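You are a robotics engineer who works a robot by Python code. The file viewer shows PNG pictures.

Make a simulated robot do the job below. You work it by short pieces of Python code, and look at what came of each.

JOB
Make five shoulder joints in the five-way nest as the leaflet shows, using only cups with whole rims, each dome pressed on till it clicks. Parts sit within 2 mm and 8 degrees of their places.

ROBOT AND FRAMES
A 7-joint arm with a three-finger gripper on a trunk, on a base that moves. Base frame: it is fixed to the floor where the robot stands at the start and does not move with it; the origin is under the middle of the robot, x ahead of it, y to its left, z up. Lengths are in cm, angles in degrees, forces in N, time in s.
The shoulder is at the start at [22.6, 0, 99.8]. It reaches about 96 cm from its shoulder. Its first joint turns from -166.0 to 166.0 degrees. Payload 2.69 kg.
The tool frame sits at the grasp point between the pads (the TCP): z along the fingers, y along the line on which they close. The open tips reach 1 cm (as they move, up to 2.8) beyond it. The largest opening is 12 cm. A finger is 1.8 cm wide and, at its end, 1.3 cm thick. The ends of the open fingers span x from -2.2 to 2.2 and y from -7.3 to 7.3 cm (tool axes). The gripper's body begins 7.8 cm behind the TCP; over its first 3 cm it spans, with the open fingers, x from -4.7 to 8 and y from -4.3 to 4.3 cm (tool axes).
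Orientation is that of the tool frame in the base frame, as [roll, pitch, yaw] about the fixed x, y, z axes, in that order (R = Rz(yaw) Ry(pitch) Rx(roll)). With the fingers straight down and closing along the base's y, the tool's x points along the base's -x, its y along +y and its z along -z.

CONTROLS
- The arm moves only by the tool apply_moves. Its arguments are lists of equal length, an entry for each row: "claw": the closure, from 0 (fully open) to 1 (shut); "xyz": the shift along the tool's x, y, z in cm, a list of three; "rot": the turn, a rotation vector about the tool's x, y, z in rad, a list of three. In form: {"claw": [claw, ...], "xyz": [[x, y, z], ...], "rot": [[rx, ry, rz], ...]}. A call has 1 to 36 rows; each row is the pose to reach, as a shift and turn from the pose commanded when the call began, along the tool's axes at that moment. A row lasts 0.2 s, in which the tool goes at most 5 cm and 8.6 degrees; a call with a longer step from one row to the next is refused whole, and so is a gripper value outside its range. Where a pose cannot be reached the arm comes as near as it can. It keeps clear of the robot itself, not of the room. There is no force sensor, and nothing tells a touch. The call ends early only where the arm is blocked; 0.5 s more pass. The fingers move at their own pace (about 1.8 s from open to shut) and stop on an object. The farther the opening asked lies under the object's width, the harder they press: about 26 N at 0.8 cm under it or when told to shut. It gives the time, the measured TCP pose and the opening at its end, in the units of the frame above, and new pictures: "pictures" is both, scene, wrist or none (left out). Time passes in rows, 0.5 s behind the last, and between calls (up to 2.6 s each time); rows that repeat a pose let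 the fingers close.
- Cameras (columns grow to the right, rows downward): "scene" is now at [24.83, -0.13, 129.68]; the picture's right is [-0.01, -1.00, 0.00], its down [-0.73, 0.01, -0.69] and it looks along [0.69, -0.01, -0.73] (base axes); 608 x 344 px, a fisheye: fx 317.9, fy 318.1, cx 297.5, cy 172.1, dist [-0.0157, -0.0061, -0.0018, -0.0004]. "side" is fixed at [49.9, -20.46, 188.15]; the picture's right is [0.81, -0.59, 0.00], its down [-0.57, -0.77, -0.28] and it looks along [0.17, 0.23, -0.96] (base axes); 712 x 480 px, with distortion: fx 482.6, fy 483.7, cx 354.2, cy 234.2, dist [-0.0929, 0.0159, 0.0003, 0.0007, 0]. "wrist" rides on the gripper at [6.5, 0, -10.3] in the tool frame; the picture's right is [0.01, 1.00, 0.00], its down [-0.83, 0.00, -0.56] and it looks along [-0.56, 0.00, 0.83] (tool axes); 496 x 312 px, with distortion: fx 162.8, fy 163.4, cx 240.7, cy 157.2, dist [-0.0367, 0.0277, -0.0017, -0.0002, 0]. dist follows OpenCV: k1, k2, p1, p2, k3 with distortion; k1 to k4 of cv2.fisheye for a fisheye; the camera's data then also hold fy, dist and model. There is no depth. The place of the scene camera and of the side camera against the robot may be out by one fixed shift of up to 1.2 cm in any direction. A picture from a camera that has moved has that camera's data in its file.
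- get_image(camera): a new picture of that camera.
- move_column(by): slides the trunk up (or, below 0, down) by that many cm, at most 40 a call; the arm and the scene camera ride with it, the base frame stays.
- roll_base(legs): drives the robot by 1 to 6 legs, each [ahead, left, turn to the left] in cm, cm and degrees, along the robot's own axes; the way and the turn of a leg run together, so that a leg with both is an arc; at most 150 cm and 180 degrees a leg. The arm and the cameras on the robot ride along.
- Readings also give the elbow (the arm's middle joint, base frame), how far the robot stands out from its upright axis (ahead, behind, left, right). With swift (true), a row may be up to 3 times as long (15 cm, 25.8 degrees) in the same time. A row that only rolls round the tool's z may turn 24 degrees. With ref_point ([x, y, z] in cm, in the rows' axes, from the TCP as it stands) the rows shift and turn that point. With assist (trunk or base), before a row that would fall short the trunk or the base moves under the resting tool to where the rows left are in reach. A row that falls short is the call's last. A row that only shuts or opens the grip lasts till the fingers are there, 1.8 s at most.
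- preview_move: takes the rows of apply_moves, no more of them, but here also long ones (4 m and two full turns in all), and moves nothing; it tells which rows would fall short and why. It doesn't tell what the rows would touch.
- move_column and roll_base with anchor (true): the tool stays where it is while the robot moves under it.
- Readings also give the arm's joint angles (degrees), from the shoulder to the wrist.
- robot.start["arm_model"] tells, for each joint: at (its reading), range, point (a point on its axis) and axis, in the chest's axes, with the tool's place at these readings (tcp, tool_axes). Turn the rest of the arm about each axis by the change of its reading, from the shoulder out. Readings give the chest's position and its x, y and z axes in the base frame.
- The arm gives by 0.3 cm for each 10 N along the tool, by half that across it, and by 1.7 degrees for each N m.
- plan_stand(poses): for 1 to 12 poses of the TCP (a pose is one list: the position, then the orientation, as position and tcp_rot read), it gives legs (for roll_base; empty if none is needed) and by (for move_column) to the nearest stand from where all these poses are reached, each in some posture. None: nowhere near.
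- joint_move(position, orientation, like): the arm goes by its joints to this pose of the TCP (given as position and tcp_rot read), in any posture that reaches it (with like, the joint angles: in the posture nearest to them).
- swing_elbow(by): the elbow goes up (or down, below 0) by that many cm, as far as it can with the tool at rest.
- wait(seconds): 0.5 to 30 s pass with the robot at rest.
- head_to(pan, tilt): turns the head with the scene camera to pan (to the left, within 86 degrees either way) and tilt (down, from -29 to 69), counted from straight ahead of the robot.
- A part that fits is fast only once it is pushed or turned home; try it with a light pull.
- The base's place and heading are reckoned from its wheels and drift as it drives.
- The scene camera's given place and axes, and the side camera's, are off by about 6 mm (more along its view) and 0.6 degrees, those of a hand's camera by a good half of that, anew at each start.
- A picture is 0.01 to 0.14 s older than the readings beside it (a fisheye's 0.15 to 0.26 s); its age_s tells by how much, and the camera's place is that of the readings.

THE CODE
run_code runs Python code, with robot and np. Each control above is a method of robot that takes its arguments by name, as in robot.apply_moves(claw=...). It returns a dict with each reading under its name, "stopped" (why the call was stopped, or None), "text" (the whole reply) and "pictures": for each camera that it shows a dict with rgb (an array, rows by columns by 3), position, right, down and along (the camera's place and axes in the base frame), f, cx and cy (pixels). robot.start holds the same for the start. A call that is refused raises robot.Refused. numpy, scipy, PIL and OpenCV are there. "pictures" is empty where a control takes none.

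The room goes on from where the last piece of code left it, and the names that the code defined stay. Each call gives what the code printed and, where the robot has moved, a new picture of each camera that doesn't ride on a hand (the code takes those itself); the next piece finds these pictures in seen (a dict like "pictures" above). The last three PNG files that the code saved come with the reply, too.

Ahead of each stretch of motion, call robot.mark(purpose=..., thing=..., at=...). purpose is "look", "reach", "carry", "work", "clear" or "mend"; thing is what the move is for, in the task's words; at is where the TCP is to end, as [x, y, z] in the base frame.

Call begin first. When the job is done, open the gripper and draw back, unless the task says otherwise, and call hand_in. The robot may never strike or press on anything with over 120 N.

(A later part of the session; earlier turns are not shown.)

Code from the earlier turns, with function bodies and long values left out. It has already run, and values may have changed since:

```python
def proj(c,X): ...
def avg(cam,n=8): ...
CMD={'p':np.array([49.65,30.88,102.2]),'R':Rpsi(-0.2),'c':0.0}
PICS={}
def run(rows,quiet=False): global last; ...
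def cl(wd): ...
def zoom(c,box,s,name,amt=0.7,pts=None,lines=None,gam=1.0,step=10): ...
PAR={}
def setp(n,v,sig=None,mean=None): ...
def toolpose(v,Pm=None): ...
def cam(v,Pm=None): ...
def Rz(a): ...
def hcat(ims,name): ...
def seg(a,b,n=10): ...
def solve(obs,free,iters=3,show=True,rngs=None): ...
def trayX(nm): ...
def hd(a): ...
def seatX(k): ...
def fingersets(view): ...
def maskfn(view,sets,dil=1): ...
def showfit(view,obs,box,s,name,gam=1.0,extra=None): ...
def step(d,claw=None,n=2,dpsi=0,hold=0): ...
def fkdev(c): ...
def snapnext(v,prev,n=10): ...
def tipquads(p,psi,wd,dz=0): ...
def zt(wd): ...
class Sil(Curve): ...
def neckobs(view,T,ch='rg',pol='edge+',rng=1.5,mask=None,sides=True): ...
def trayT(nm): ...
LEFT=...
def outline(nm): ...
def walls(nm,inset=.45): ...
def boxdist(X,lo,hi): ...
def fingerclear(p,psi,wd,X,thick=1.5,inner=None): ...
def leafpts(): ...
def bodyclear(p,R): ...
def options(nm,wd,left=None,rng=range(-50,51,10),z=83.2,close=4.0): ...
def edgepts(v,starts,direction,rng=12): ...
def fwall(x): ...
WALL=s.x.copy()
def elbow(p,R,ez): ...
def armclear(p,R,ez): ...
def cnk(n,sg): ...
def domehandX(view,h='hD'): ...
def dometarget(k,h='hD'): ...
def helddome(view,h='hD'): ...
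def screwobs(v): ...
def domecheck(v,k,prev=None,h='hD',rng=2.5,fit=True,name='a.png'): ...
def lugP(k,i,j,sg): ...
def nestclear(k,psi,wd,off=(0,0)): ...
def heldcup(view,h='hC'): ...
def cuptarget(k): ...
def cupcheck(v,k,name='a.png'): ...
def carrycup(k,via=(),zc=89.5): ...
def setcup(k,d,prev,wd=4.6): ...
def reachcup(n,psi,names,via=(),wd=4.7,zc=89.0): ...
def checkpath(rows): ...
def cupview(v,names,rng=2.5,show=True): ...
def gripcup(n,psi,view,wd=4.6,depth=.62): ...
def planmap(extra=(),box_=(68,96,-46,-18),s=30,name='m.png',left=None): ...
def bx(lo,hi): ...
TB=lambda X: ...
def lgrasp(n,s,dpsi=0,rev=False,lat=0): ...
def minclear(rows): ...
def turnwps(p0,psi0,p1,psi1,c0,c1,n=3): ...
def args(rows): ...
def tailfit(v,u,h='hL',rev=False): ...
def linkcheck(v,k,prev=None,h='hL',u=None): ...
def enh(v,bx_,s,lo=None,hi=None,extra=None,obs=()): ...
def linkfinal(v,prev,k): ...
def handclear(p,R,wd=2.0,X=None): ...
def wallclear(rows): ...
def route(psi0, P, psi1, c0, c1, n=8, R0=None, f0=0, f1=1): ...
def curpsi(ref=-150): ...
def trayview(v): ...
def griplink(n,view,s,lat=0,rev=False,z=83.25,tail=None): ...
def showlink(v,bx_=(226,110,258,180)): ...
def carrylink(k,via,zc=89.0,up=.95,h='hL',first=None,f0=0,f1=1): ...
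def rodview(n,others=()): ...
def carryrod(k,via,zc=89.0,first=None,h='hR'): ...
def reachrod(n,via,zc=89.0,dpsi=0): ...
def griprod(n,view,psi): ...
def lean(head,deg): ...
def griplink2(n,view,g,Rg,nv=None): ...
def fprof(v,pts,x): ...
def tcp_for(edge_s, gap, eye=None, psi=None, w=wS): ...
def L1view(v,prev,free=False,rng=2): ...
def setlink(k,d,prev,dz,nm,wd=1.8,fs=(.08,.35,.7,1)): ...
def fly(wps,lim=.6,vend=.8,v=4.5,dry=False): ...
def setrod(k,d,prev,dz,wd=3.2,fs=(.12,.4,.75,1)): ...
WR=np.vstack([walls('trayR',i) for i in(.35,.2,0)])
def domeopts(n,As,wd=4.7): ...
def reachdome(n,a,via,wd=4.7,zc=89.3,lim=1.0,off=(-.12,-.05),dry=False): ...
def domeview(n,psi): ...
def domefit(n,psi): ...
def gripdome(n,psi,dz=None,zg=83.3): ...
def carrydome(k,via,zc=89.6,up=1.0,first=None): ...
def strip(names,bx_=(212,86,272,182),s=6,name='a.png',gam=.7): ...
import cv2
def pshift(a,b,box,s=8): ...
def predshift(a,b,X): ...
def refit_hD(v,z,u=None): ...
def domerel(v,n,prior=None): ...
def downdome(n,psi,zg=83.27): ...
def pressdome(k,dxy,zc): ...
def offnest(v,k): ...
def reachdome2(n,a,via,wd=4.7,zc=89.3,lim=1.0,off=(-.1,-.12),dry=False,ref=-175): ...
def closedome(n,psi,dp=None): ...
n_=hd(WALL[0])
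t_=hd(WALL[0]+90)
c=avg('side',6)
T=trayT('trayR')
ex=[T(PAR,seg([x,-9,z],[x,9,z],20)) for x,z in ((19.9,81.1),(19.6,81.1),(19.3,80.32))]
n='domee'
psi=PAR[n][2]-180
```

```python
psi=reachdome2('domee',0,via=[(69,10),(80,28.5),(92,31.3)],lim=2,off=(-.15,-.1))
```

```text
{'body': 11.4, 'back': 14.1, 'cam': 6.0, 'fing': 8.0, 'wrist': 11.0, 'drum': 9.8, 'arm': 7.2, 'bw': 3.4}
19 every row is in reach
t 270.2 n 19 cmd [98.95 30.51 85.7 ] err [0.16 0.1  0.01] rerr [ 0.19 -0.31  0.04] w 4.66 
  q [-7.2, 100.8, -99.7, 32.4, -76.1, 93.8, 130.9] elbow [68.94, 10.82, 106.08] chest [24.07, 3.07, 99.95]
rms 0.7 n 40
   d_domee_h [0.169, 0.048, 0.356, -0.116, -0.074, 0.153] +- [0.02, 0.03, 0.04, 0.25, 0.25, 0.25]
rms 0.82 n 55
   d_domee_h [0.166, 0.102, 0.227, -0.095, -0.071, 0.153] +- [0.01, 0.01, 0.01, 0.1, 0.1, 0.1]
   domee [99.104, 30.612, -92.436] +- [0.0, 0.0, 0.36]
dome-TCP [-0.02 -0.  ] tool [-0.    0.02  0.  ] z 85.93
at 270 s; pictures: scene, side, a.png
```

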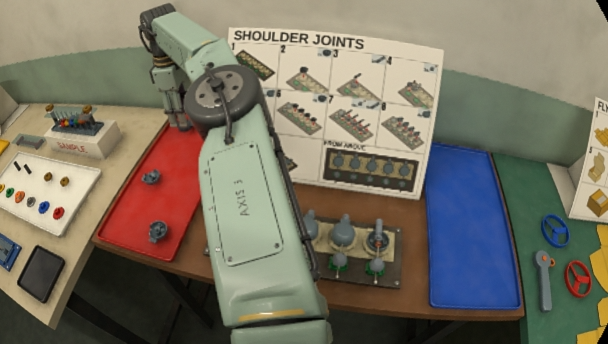

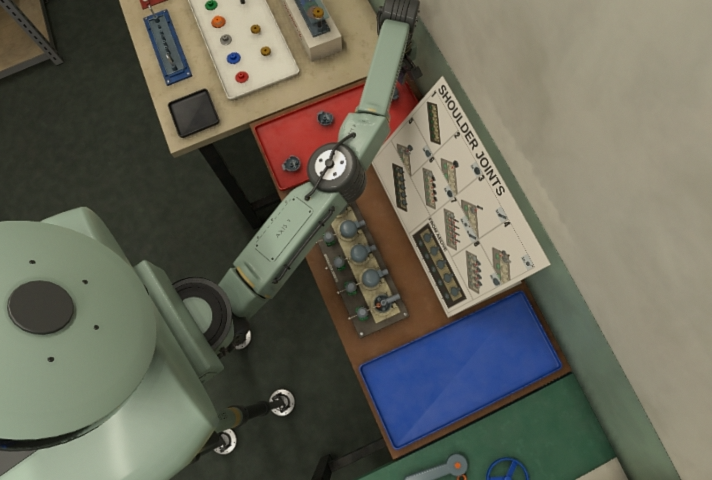

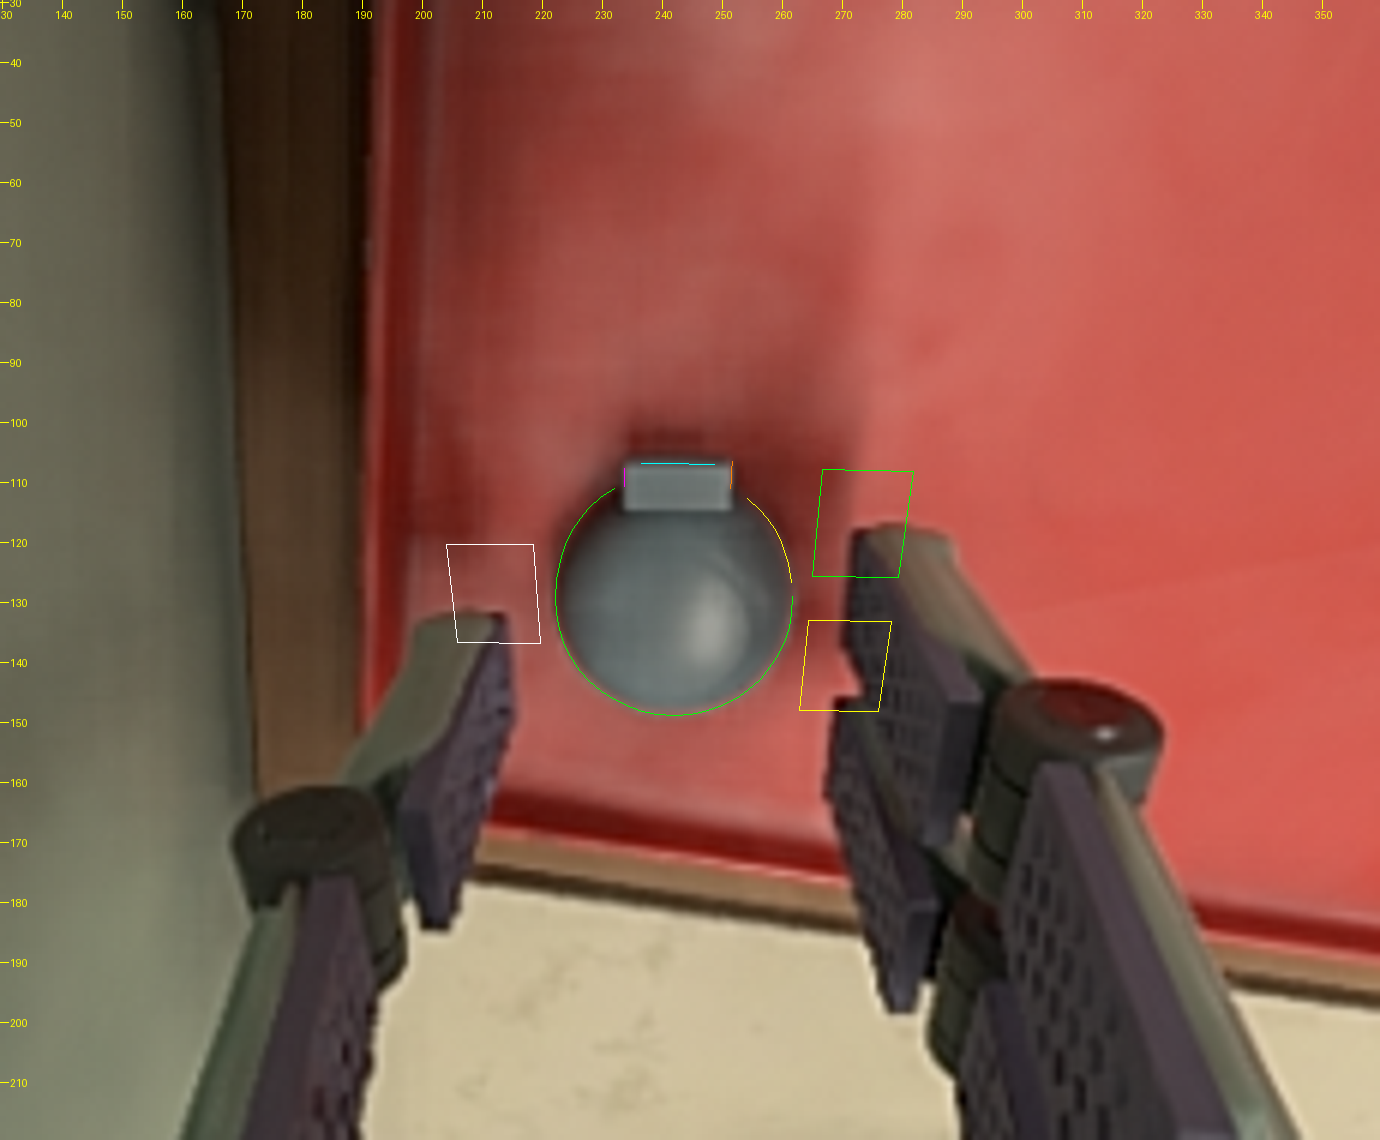

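```python
e=downdome('domee',psi,zg=83.05)
print(fkdev(PICS['domee_d']))
strip(['domeb_d','domea_d','domee_d'],(208,105,278,172),s=9,name='b.png',gam=.8)
```

```text
rms 0.82 n 55
   d_domee_h [0.167, 0.1, 0.227, -0.074, -0.068, 0.153] +- [0.01, 0.01, 0.01, 0.1, 0.1, 0.1]
   domee [99.104, 30.612, -92.409] +- [0.0, 0.0, 0.36]
dome-TCP [-0.02  0.  ] tool [-0.    0.02  0.  ] z 85.93
t 271.4 n 5 cmd [98.94 30.51 83.08] err [-0.08  0.16  0.11] rerr [ 0.19 -0.31  0.14] w 4.66 
  q [-5.9, 99.1, -100.1, 35.3, -76.6, 91.4, 132.3] elbow [69.15, 9.81, 104.97] chest [24.05, 3.06, 99.96]
rms 0.84 n 50
   d_domee_d [0.128, -0.008, 0.292, -0.074, -0.149, 0.176] +- [0.01, 0.01, 0.01, 0.1, 0.1, 0.1]
   domee [99.104, 30.612, -92.333] +- [0.0, 0.0, 0.33]
dome-TCP [0.04 0.11] tool [ 0.11 -0.03  0.  ] z 83.37
[-0.1   0.41  0.29  0.13 -0.24  0.32]
at 271 s; pictures: scene, side, a.png, b.png
```

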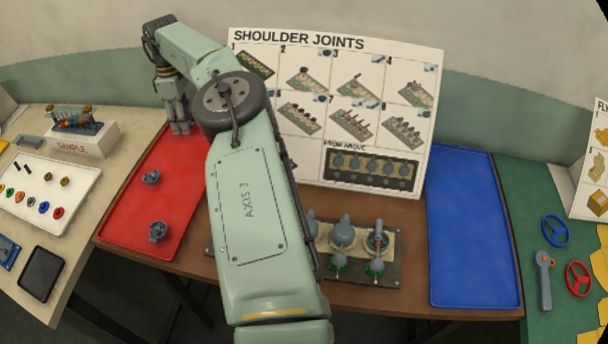

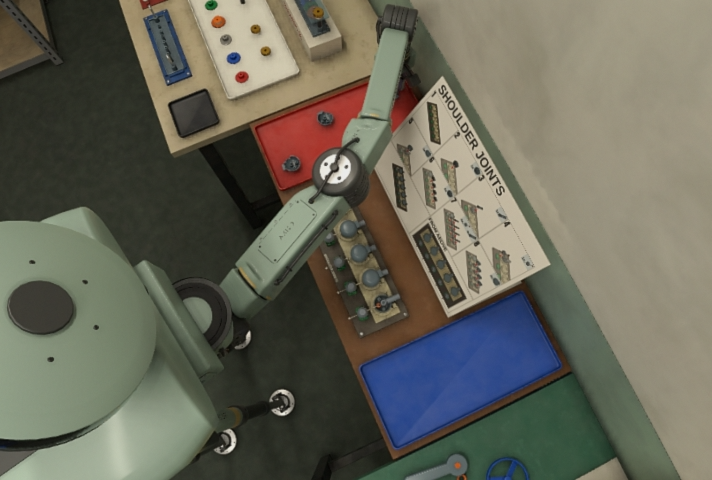

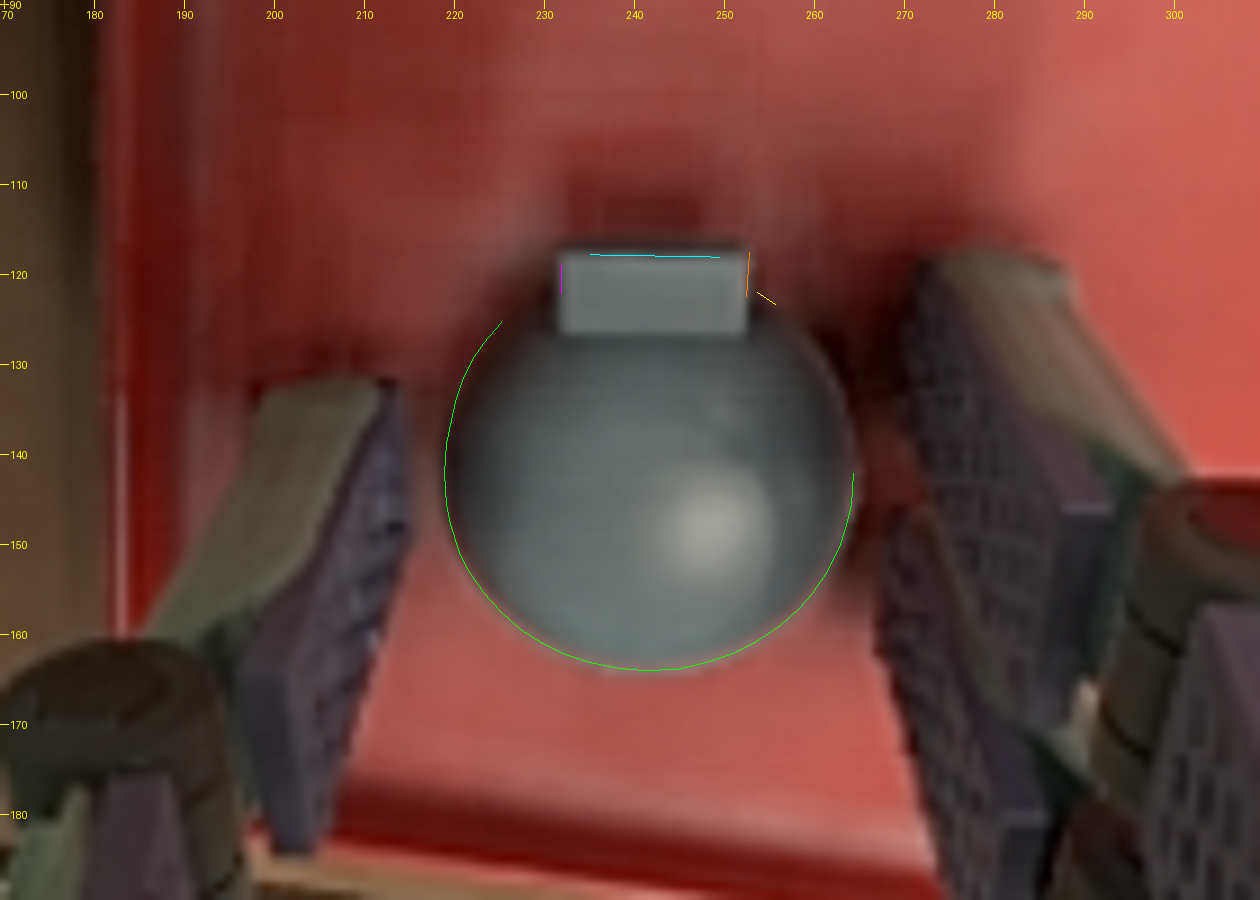

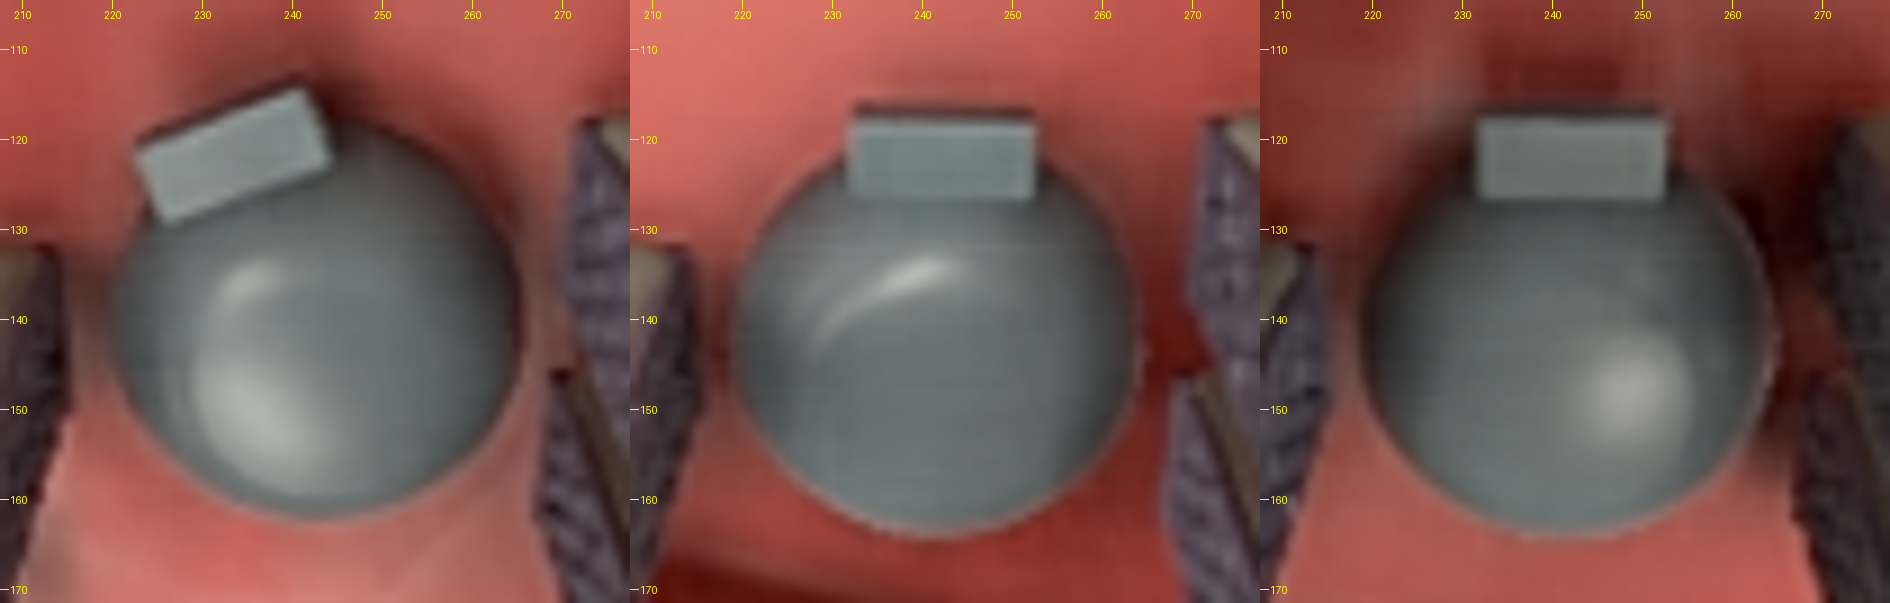

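```python
def neckw(v,y0=119,y1=124):
    g=np.asarray(PICS[v]['rgb'],float)[y0:y1,:,1].mean(0); d=np.diff(g); xs=np.arange(len(d))+.5
    L=slice(227,237); Rr=slice(248,258)
    def pk(s,sg):
        dd=sg*d[s]; i=np.argmax(dd); w=np.clip(dd[max(i-1,0):i+2],0,None); return (xs[s][max(i-1,0):i+2]*w).sum()/w.sum()
    return pk(L,1),pk(Rr,-1)
for v in ['domea_d','domea_g','M4_a','domee_d']:
    a,b=neckw(v); print(v,round(a,2),round(b,2),round(b-a,2),PICS[v]['meas_p'][2],round(PICS[v]['cmd_p'][2]+fkdev(PICS[v])[2],2))
v='domee_d'; m=maskfn(v,fingersets(v))
for v,n_ in (('domea_d','domea'),('domee_d','domee'),('domeb_d','domeb')):
    keep=PAR['d_'+v].copy(); m=maskfn(v,fingersets(v)); setp('d_'+v,keep,[.3,.3,.5,.05,.05,.1]); S=Sil(v,trayX(n_),'edge+','rg',rng=2.5,mask=m,zmin=-1,thr=6); N=neckobs(v,trayX(n_),ch='g',pol='edge-',rng=2); solve([S]+N,['d_'+v],show=False); print(v,toolpose(v)[0]); PAR['d_'+v]=keep
```

```text
domea_d 231.7 252.46 20.76 83.37 83.33
domea_g 233.4 253.79 20.4 83.24 83.25
M4_a 233.39 253.8 20.41 86.86 86.92
domee_d 231.7 252.65 20.95 83.19 83.37
domea_d [85.22 23.61 83.51]
domee_d [99.07 30.47 83.44]
domeb_d [86.53 32.8  83.52]
at 271 s; pictures: none, as the robot has not moved
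```

```python
n='domee'; psi=curpsi(-270)
run([(CMD['p'].copy(),CMD['R'].copy(),cl(3.2))]); u=n+'_g'; snapnext(u,n+'_d',16); LEFT.discard(n)
setp('hD',[0.05,.025,-2.91,0,0,(PAR[n][2]-psi)%360],[.15,.05,.005,.1,.1,3])
T=domehandX(u); O=[Sil(u,T,'edge+','rg',rng=2,mask=maskfn(u,fingersets(u),0),zmin=-1,thr=6)]+neckobs(u,T,ch='g',pol='edge-',rng=2); solve(O,['hD'])
hcat([showfit(u,O,(210,105,275,170),12,None,gam=.7),zoom(PICS[u],(210,105,275,170),12,None,gam=.7)],'a.png')
strip(['domea_g','domee_g'],(208,105,278,172),s=11,name='b.png',gam=.8); print(pshift('domea_g','domee_g',(231,114,256,130)),pshift('domea_g','domee_g',(226,154,256,168)))
```

```text
t 272.7 n 1 cmd [98.94 30.51 83.08] err [-0.05  0.07  0.06] rerr [ 0.09 -0.2   0.04] w 3.9 
  q [-5.9, 99.1, -100.1, 35.2, -76.5, 91.6, 132.3] elbow [69.18, 10.03, 104.76] chest [24.05, 3.06, 99.96]
rms 1.27 n 35
   hD [0.069, 0.091, -2.913, 0.006, -0.071, 179.608] +- [0.01, 0.01, 0.0, 0.1, 0.1, 0.38]
[0.71 1.1  0.1 ] [ 0.37  4.   -4.  ]
at 273 s; pictures: scene, side, a.png, b.png
```

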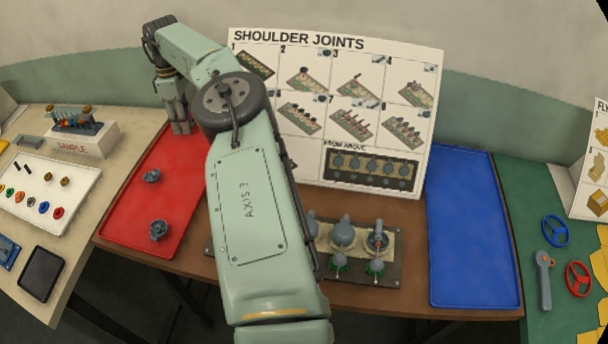

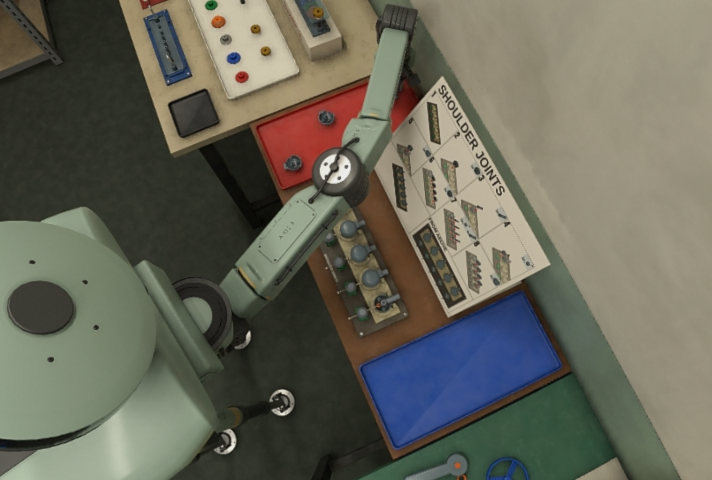

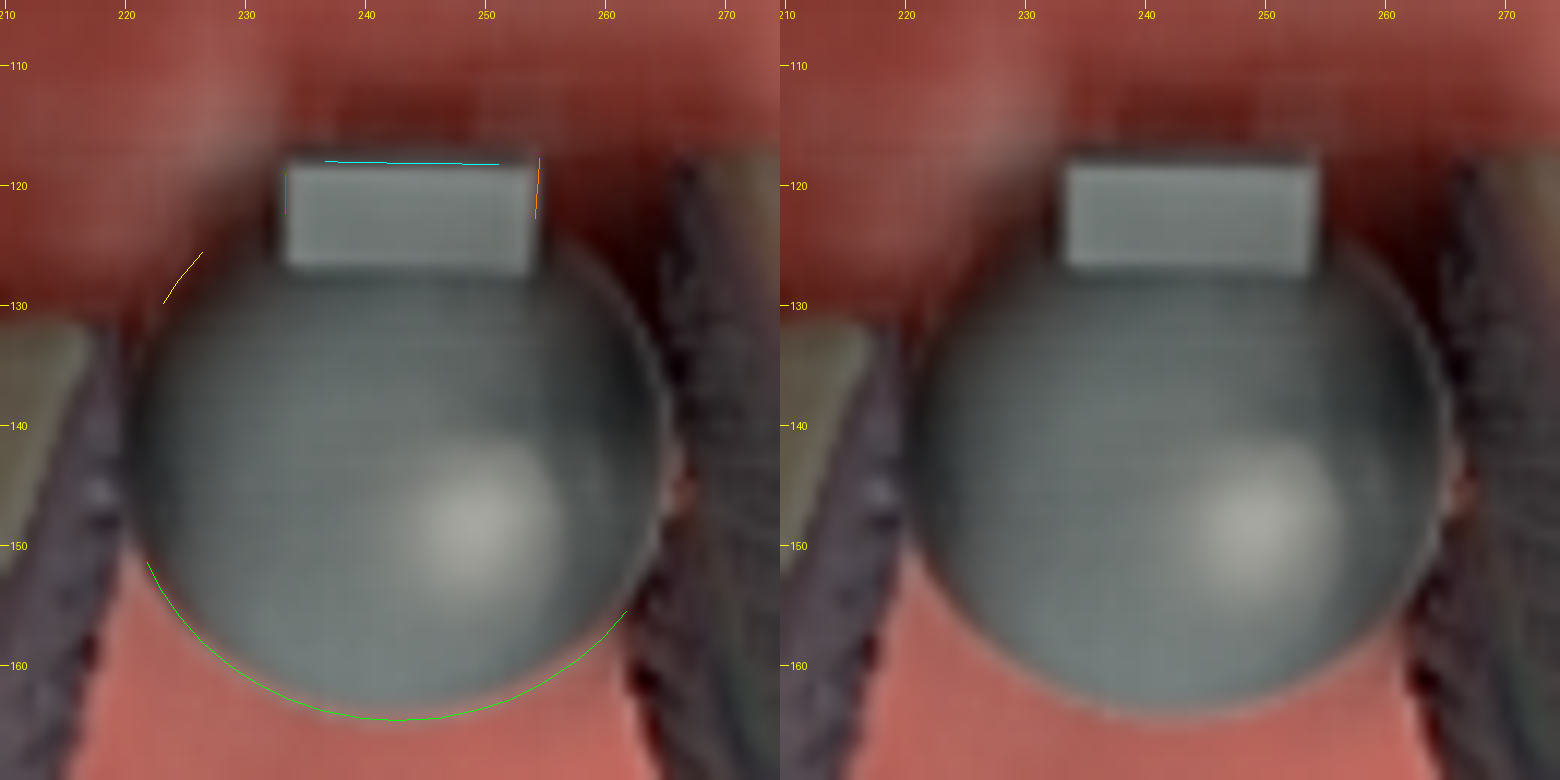

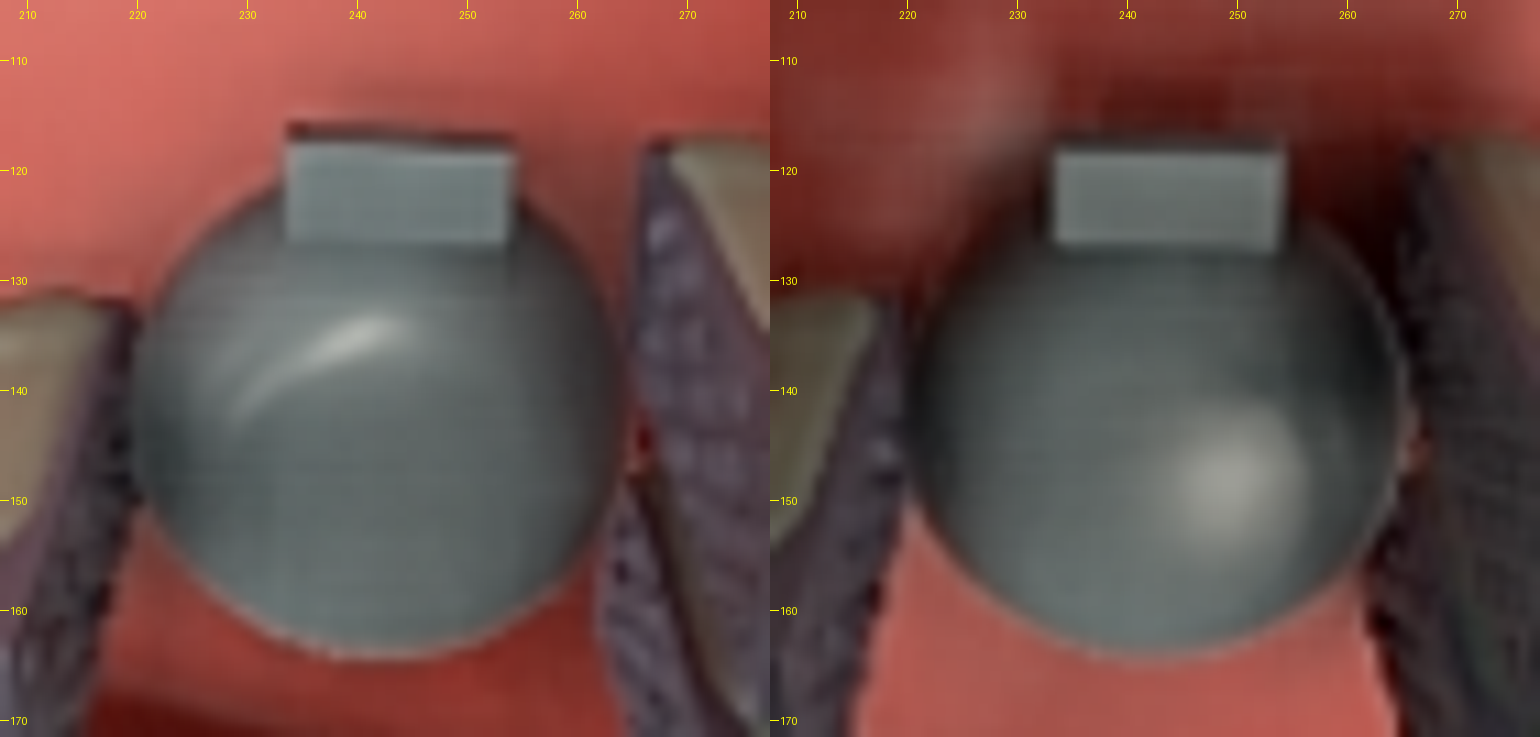

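```python
PICS['side_now2']=avg('side',6)
def pshift2(a,b,box,R=5):
    x0,y0,x1,y1=box
    def G(n): return cv2.GaussianBlur(np.asarray(PICS[n]['rgb'],np.float32)[...,1].copy(),(0,0),.6)
    A,B=G(a),G(b); T=A[y0:y1,x0:x1]; best=None
    for dx in np.arange(-R,R+.01,.1):
        for dy in np.arange(-R,R+.01,.1):
            P=cv2.getRectSubPix(B,(x1-x0,y1-y0),((x0+x1-1)/2+dx,(y0+y1-1)/2+dy)); c=np.corrcoef(P.ravel(),T.ravel())[0,1]
            if best is None or c>best[0]: best=(c,dx,dy)
    return np.round(best,2)
for nm,b in dict(cupA=(278,150,303,176),cupF=(313,108,337,130),corner=(247,118,270,142),leaflet=(470,130,520,190),leafBL=(436,290,466,320),blue=(352,356,380,384),black=(165,88,222,140)).items(): print(nm,pshift2('side_now','side_now2',b))
print('cm/px',(188.15-80.5)/482.6)
hcat([zoom(PICS[n_],(160,60,330,200),5,None,gam=.7) for n_ in('domee_d','domee_g')],'a.png')
```

```text
cupA [ 0.97  1.3  -0.8 ]
cupF [ 0.96  1.3  -0.7 ]
corner [ 0.98  0.7  -0.3 ]
leaflet [ 1. -0. -0.]
leafBL [ 0.98 -0.1  -0.  ]
blue [0.57 5.   5.  ]
black [ 1. -0. -0.]
cm/px 0.2230625777041028
at 273 s; pictures: a.png
```

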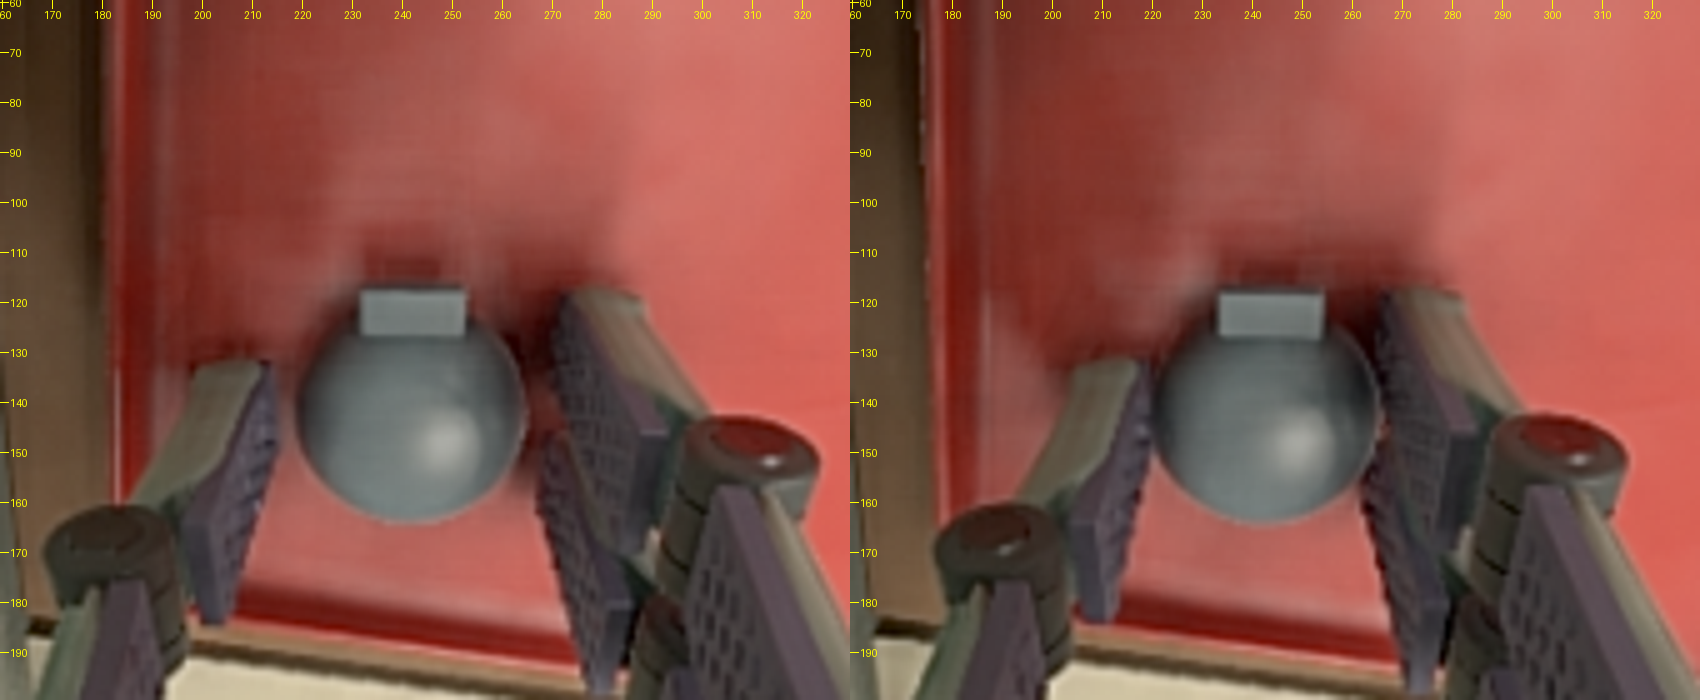

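```python
setp('hD',[.045,.045,-2.82,0,0,179.2],[.1,.03,.04,1,1,3])
print(curpsi(-175))
d,dyaw,ON=carrydome(4,via=[(92,31.3),(80,28),(68,6)])
```

```text
-272.03817577561506
[ 64.38 -11.45  86.76] -190.02893631977247
{'body': 11.0, 'back': 14.0, 'cam': 6.0, 'fing': 7.6, 'wrist': 11.0, 'drum': 9.6, 'arm': 6.6, 'bw': 3.4}
21 every row is in reach
t 277.4 n 21 cmd [ 64.36 -11.37  86.76] err [0.07 0.   0.18] rerr [-0.21 -0.06  0.13] w 3.9 
  q [92.7, 97.3, -74.0, 133.2, -73.7, 96.4, 52.2] elbow [35.81, -32.65, 105.29] chest [24.06, 3.07, 99.9]
rms 0.38 n 68
   d_M5_a [0.076, -0.186, -0.01, 0.318, -0.023, -0.008] +- [0.03, 0.02, 0.03, 0.18, 0.24, 0.11]
cup - dome (base) [-0.06  0.09 -0.99] dyaw 0.01
at 277 s; pictures: scene, side, a.png
```

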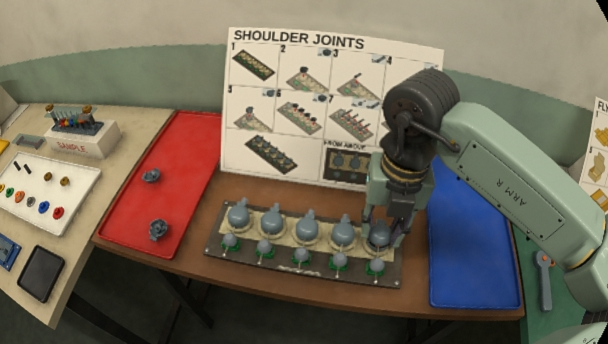

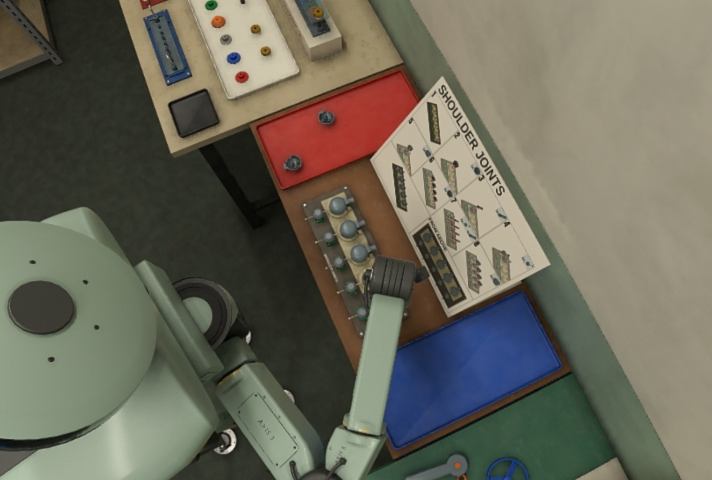

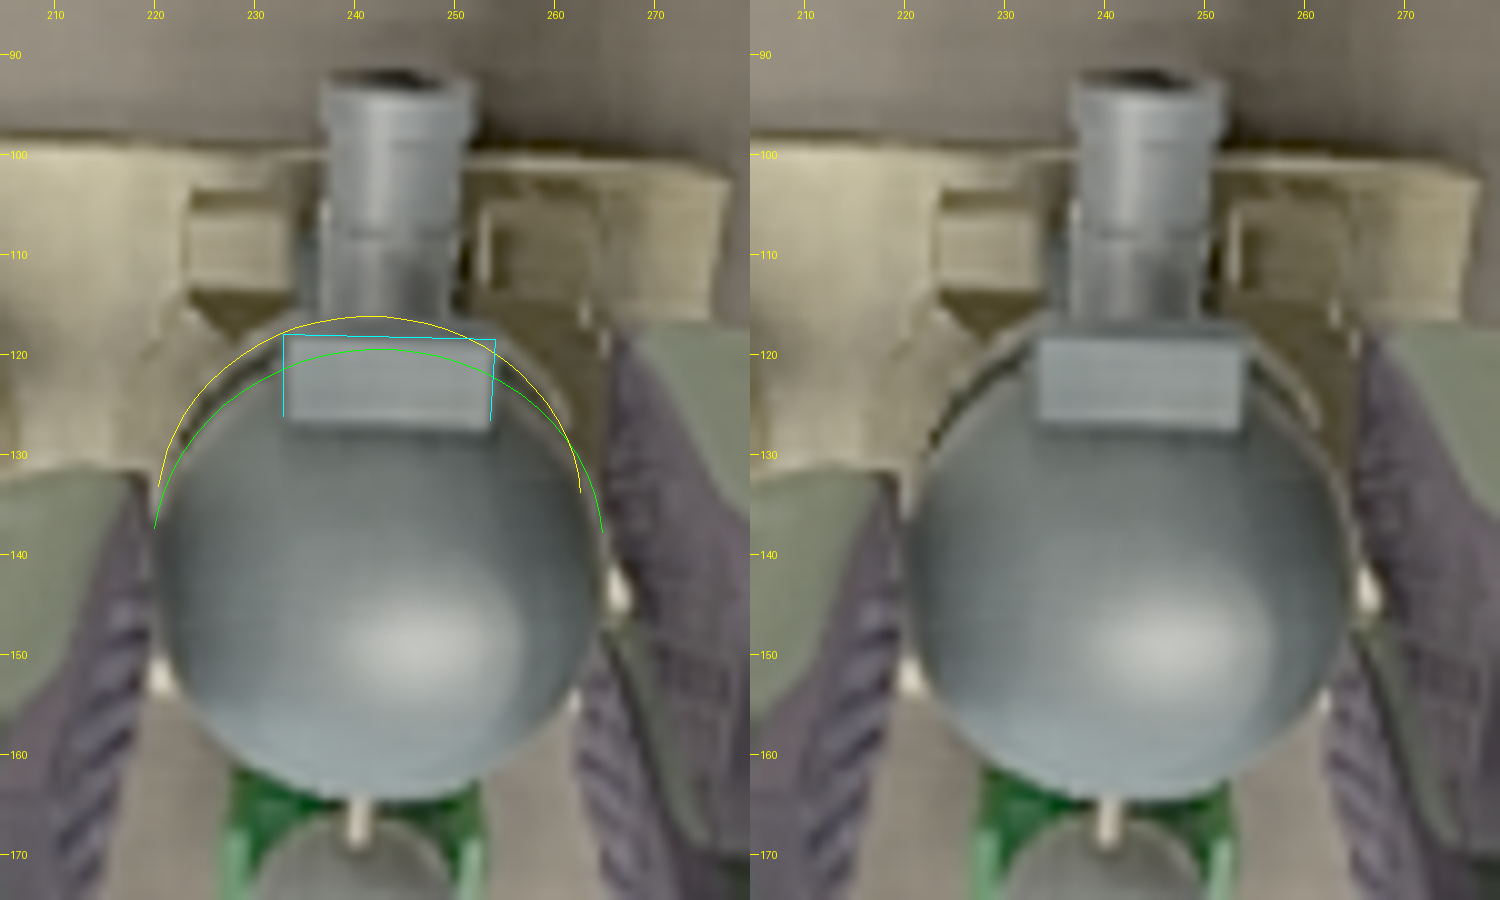

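```python
from scipy.ndimage import map_coordinates as mc
def ringoff(v,k):
    c=cam(v); im=np.asarray(PICS[v]['rgb'],float).mean(2); out=[]
    for sg in(1,-1):
        rs=[]
        for a in np.radians(np.arange(32,56,4))*sg:
            rr=np.arange(1.6,2.25,.01); X=seatX(k)(PAR,np.c_[rr*np.cos(a),rr*np.sin(a),0*rr]); uv=proj(c,X); g=mc(im,[uv[:,1],uv[:,0]],order=3); d=np.gradient(g); i0=np.argmin(g); i=i0+np.argmax(d[i0:i0+22]); rs.append((rr[i0],rr[i]))
        out.append(np.array(rs)); print(v,sg,np.round(np.array(rs).T,2).tolist())
    print('  y off',np.round((out[0][:,1].mean()-out[1][:,1].mean())/2/np.sin(np.radians(42)),3),'mean r',np.round((out[0][:,1].mean()+out[1][:,1].mean())/2,3))
ringoff('M4_a',3); ringoff('M5_a',4)
strip(['M4_a','M5_a'],(214,86,274,140),s=14,name='b.png',gam=.55)
```

```text
M4_a 1 [[2.24, 2.24, 1.88, 1.89, 1.9, 1.9], [2.24, 2.24, 1.96, 1.97, 1.97, 1.97]]
M4_a -1 [[2.24, 1.95, 1.94, 1.67, 1.6, 1.61], [2.24, 2.03, 2.03, 1.76, 1.74, 1.77]]
  y off 0.097 mean r 1.993
M5_a 1 [[1.85, 1.86, 1.87, 1.86, 1.86, 1.89], [1.94, 1.94, 1.95, 1.94, 1.93, 1.97]]
M5_a -1 [[2.24, 2.24, 1.92, 1.94, 1.95, 2.24], [2.24, 2.24, 2.01, 2.01, 2.02, 2.24]]
  y off -0.136 mean r 2.036
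at 277 s; pictures: b.png
```

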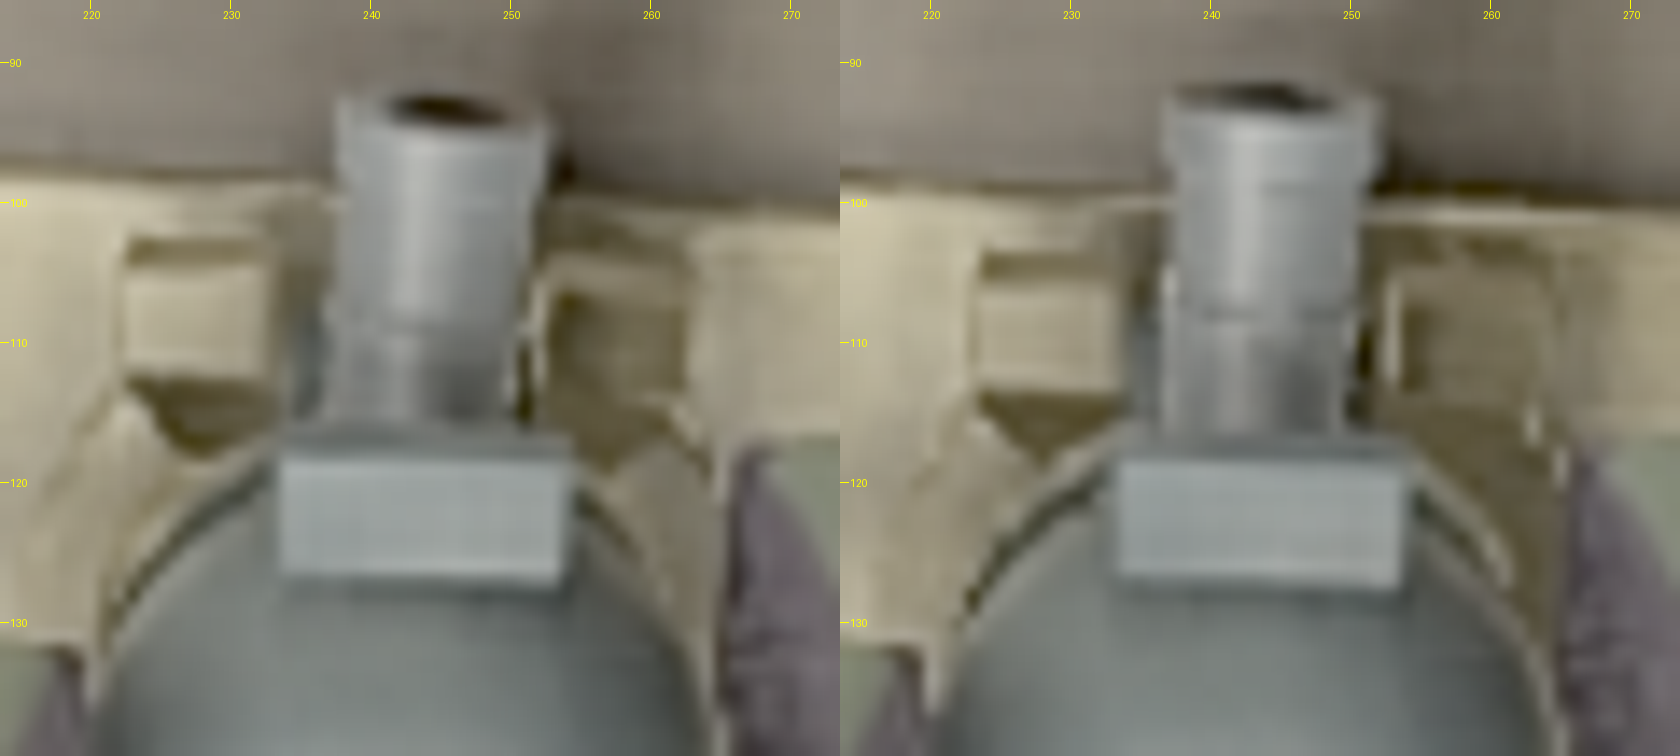

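```python
step([-.04,0.05,-.7],n=3)
d,dy,ON=domecheck('M5_b',4,'M5_a'); print(toolpose('M5_b')[0],fkdev(PICS['M5_b'])); strip(['M4_b','M5_b'],(214,86,274,140),s=14,name='b.png',gam=.55)
```

```text
t 278.2 n 3 cmd [ 64.32 -11.32  86.06] err [ 0.01  0.11 -0.12] rerr [-0.2   0.03  0.13] w 3.9 
  q [92.8, 96.9, -75.1, 133.8, -74.7, 95.9, 52.4] elbow [35.8, -33.04, 105.12] chest [24.07, 3.06, 99.9]
rms 0.66 n 58
   d_M5_b [0.025, -0.114, -0.101, 0.301, 0.08, 0.046] +- [0.02, 0.01, 0.02, 0.1, 0.11, 0.08]
cup - dome (base) [ 0.04 -0.03 -0.2 ] dyaw -0.05
[ 64.35 -11.43  85.96] [-0.    0.21  0.09 -0.1   0.03  0.31]
at 278 s; pictures: scene, side, a.png, b.png
```

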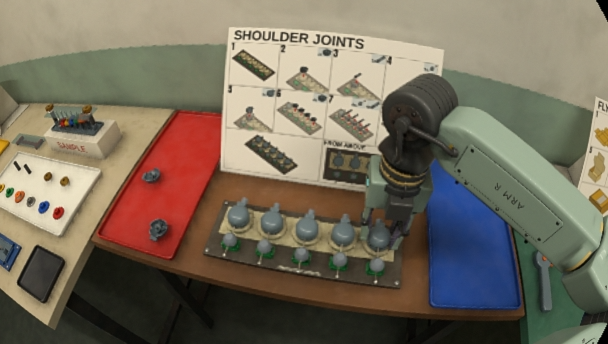

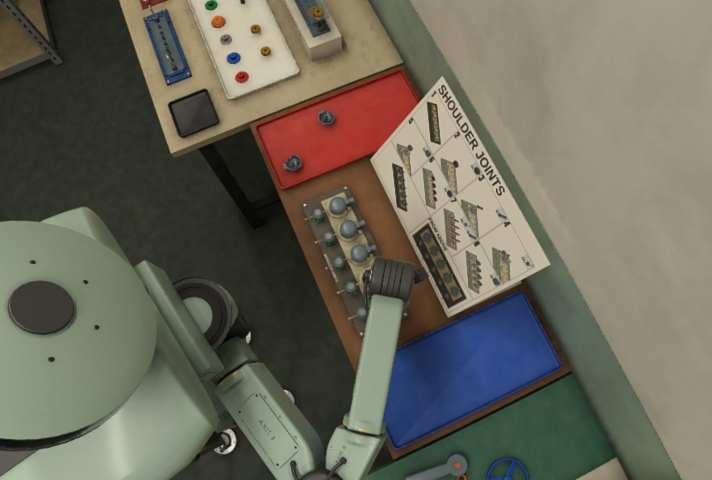

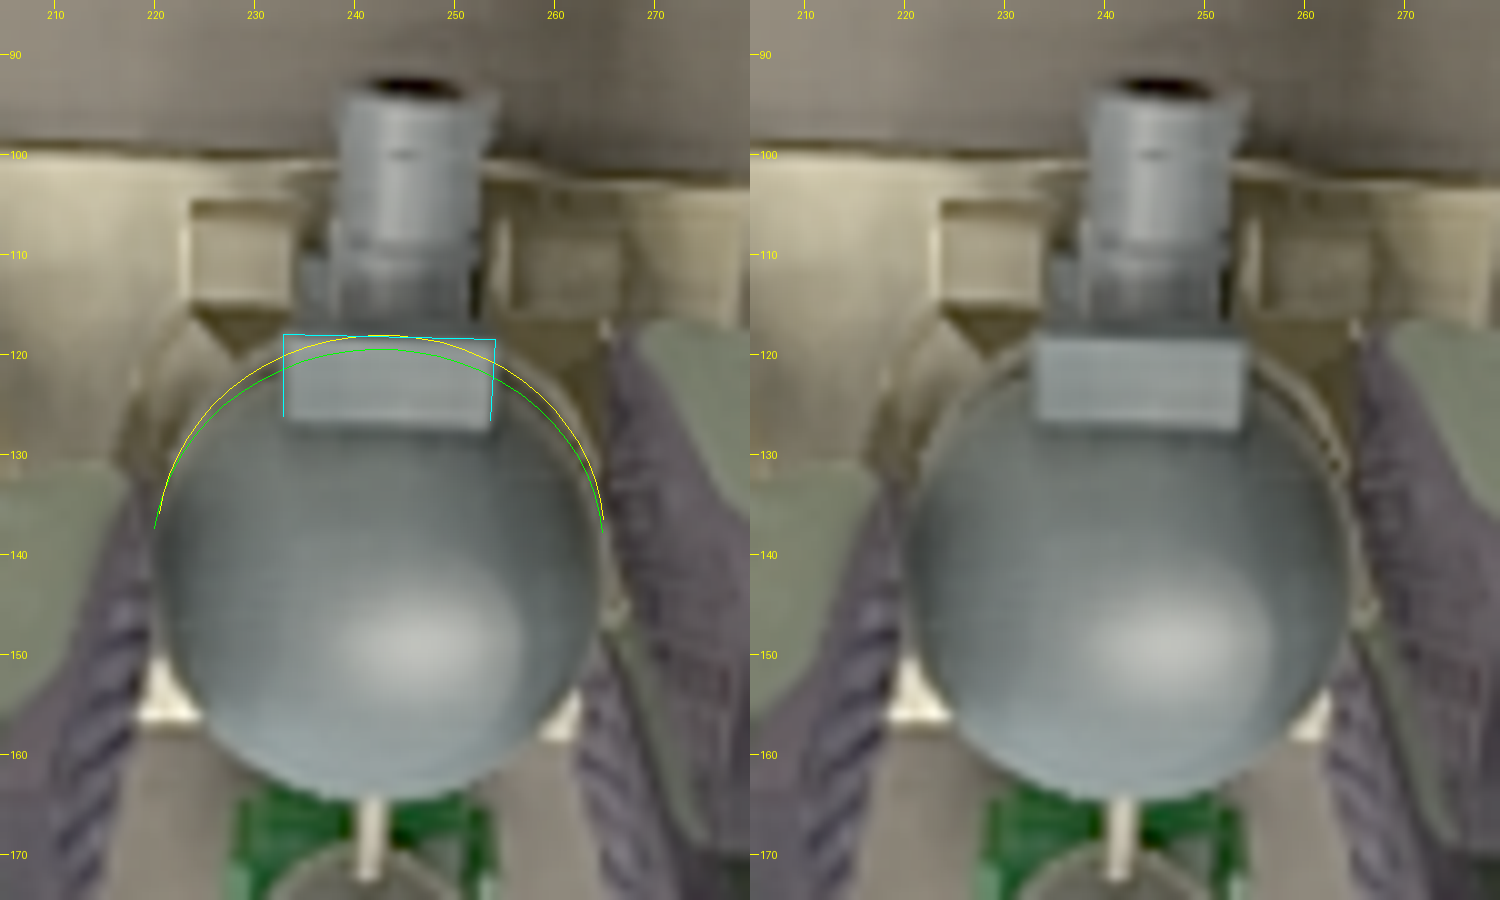

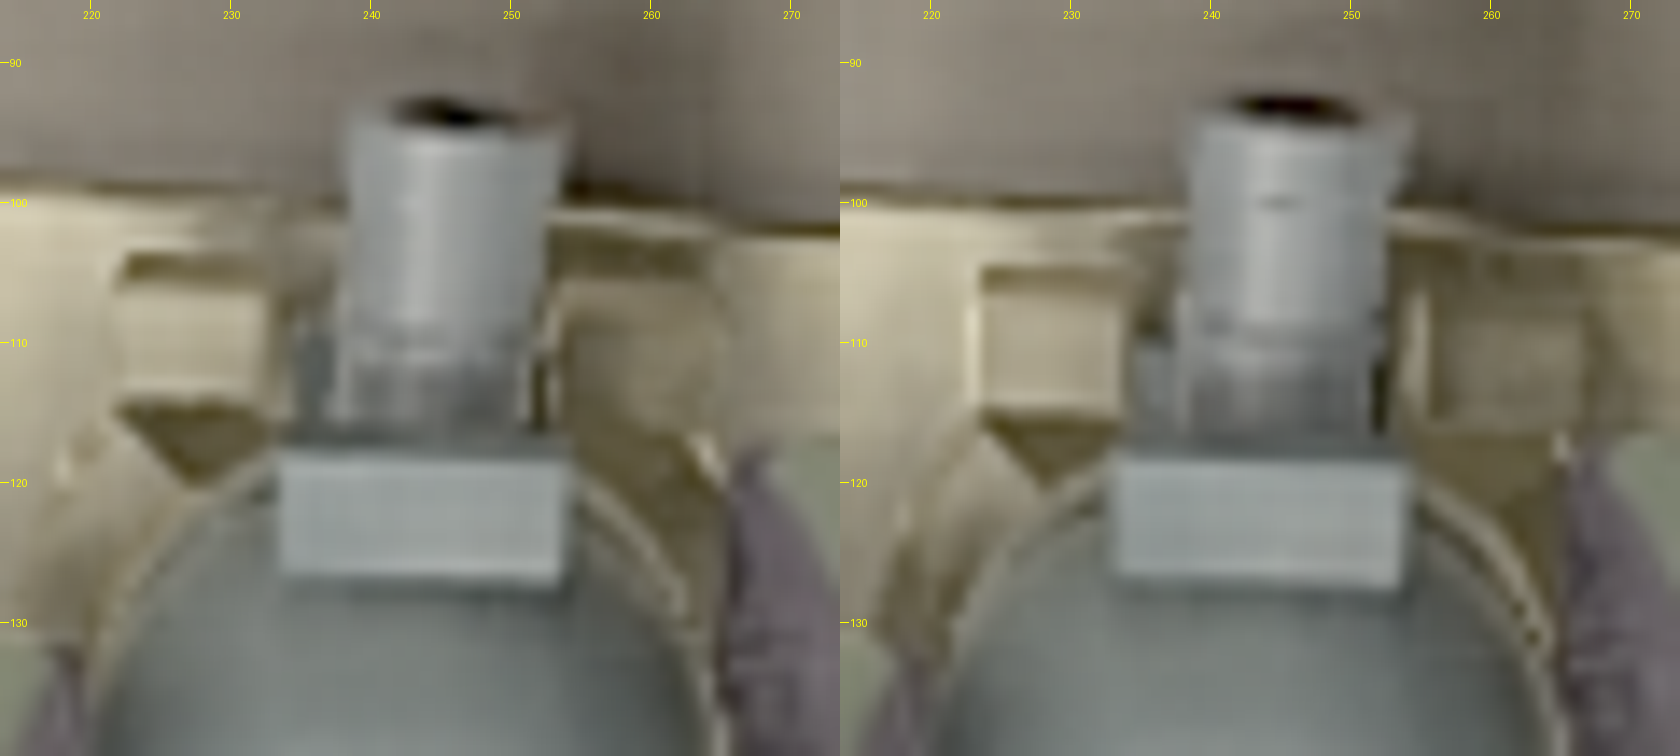

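```python
pressdome(4,[.01,-.045],85.37)
d,dy,ON=domecheck('M5_c',4,'M5_b'); print(toolpose('M5_c')[0],fkdev(PICS['M5_c'])); strip(['M4_c','M5_b','M5_c'],(214,86,274,140),s=10,name='b.png',gam=.55)
```

```text
t 279.3 n 4 cmd [ 64.33 -11.37  85.37] err [0.09 0.06 0.3 ] rerr [-0.15 -0.28  0.13] w 3.9 
  q [92.8, 96.6, -75.6, 133.9, -75.4, 95.6, 52.3] elbow [35.85, -32.81, 105.04] chest [24.08, 3.01, 99.78]
rms 0.73 n 57
   d_M5_c [0.108, -0.16, 0.318, 0.394, -0.112, 0.117] +- [0.02, 0.01, 0.02, 0.1, 0.11, 0.08]
cup - dome (base) [-0.06  0.06  0.08] dyaw -0.12
[ 64.44 -11.52  85.69] [ 0.1   0.21  0.32 -0.11 -0.16  0.37]
at 279 s; pictures: scene, side, a.png, b.png
```

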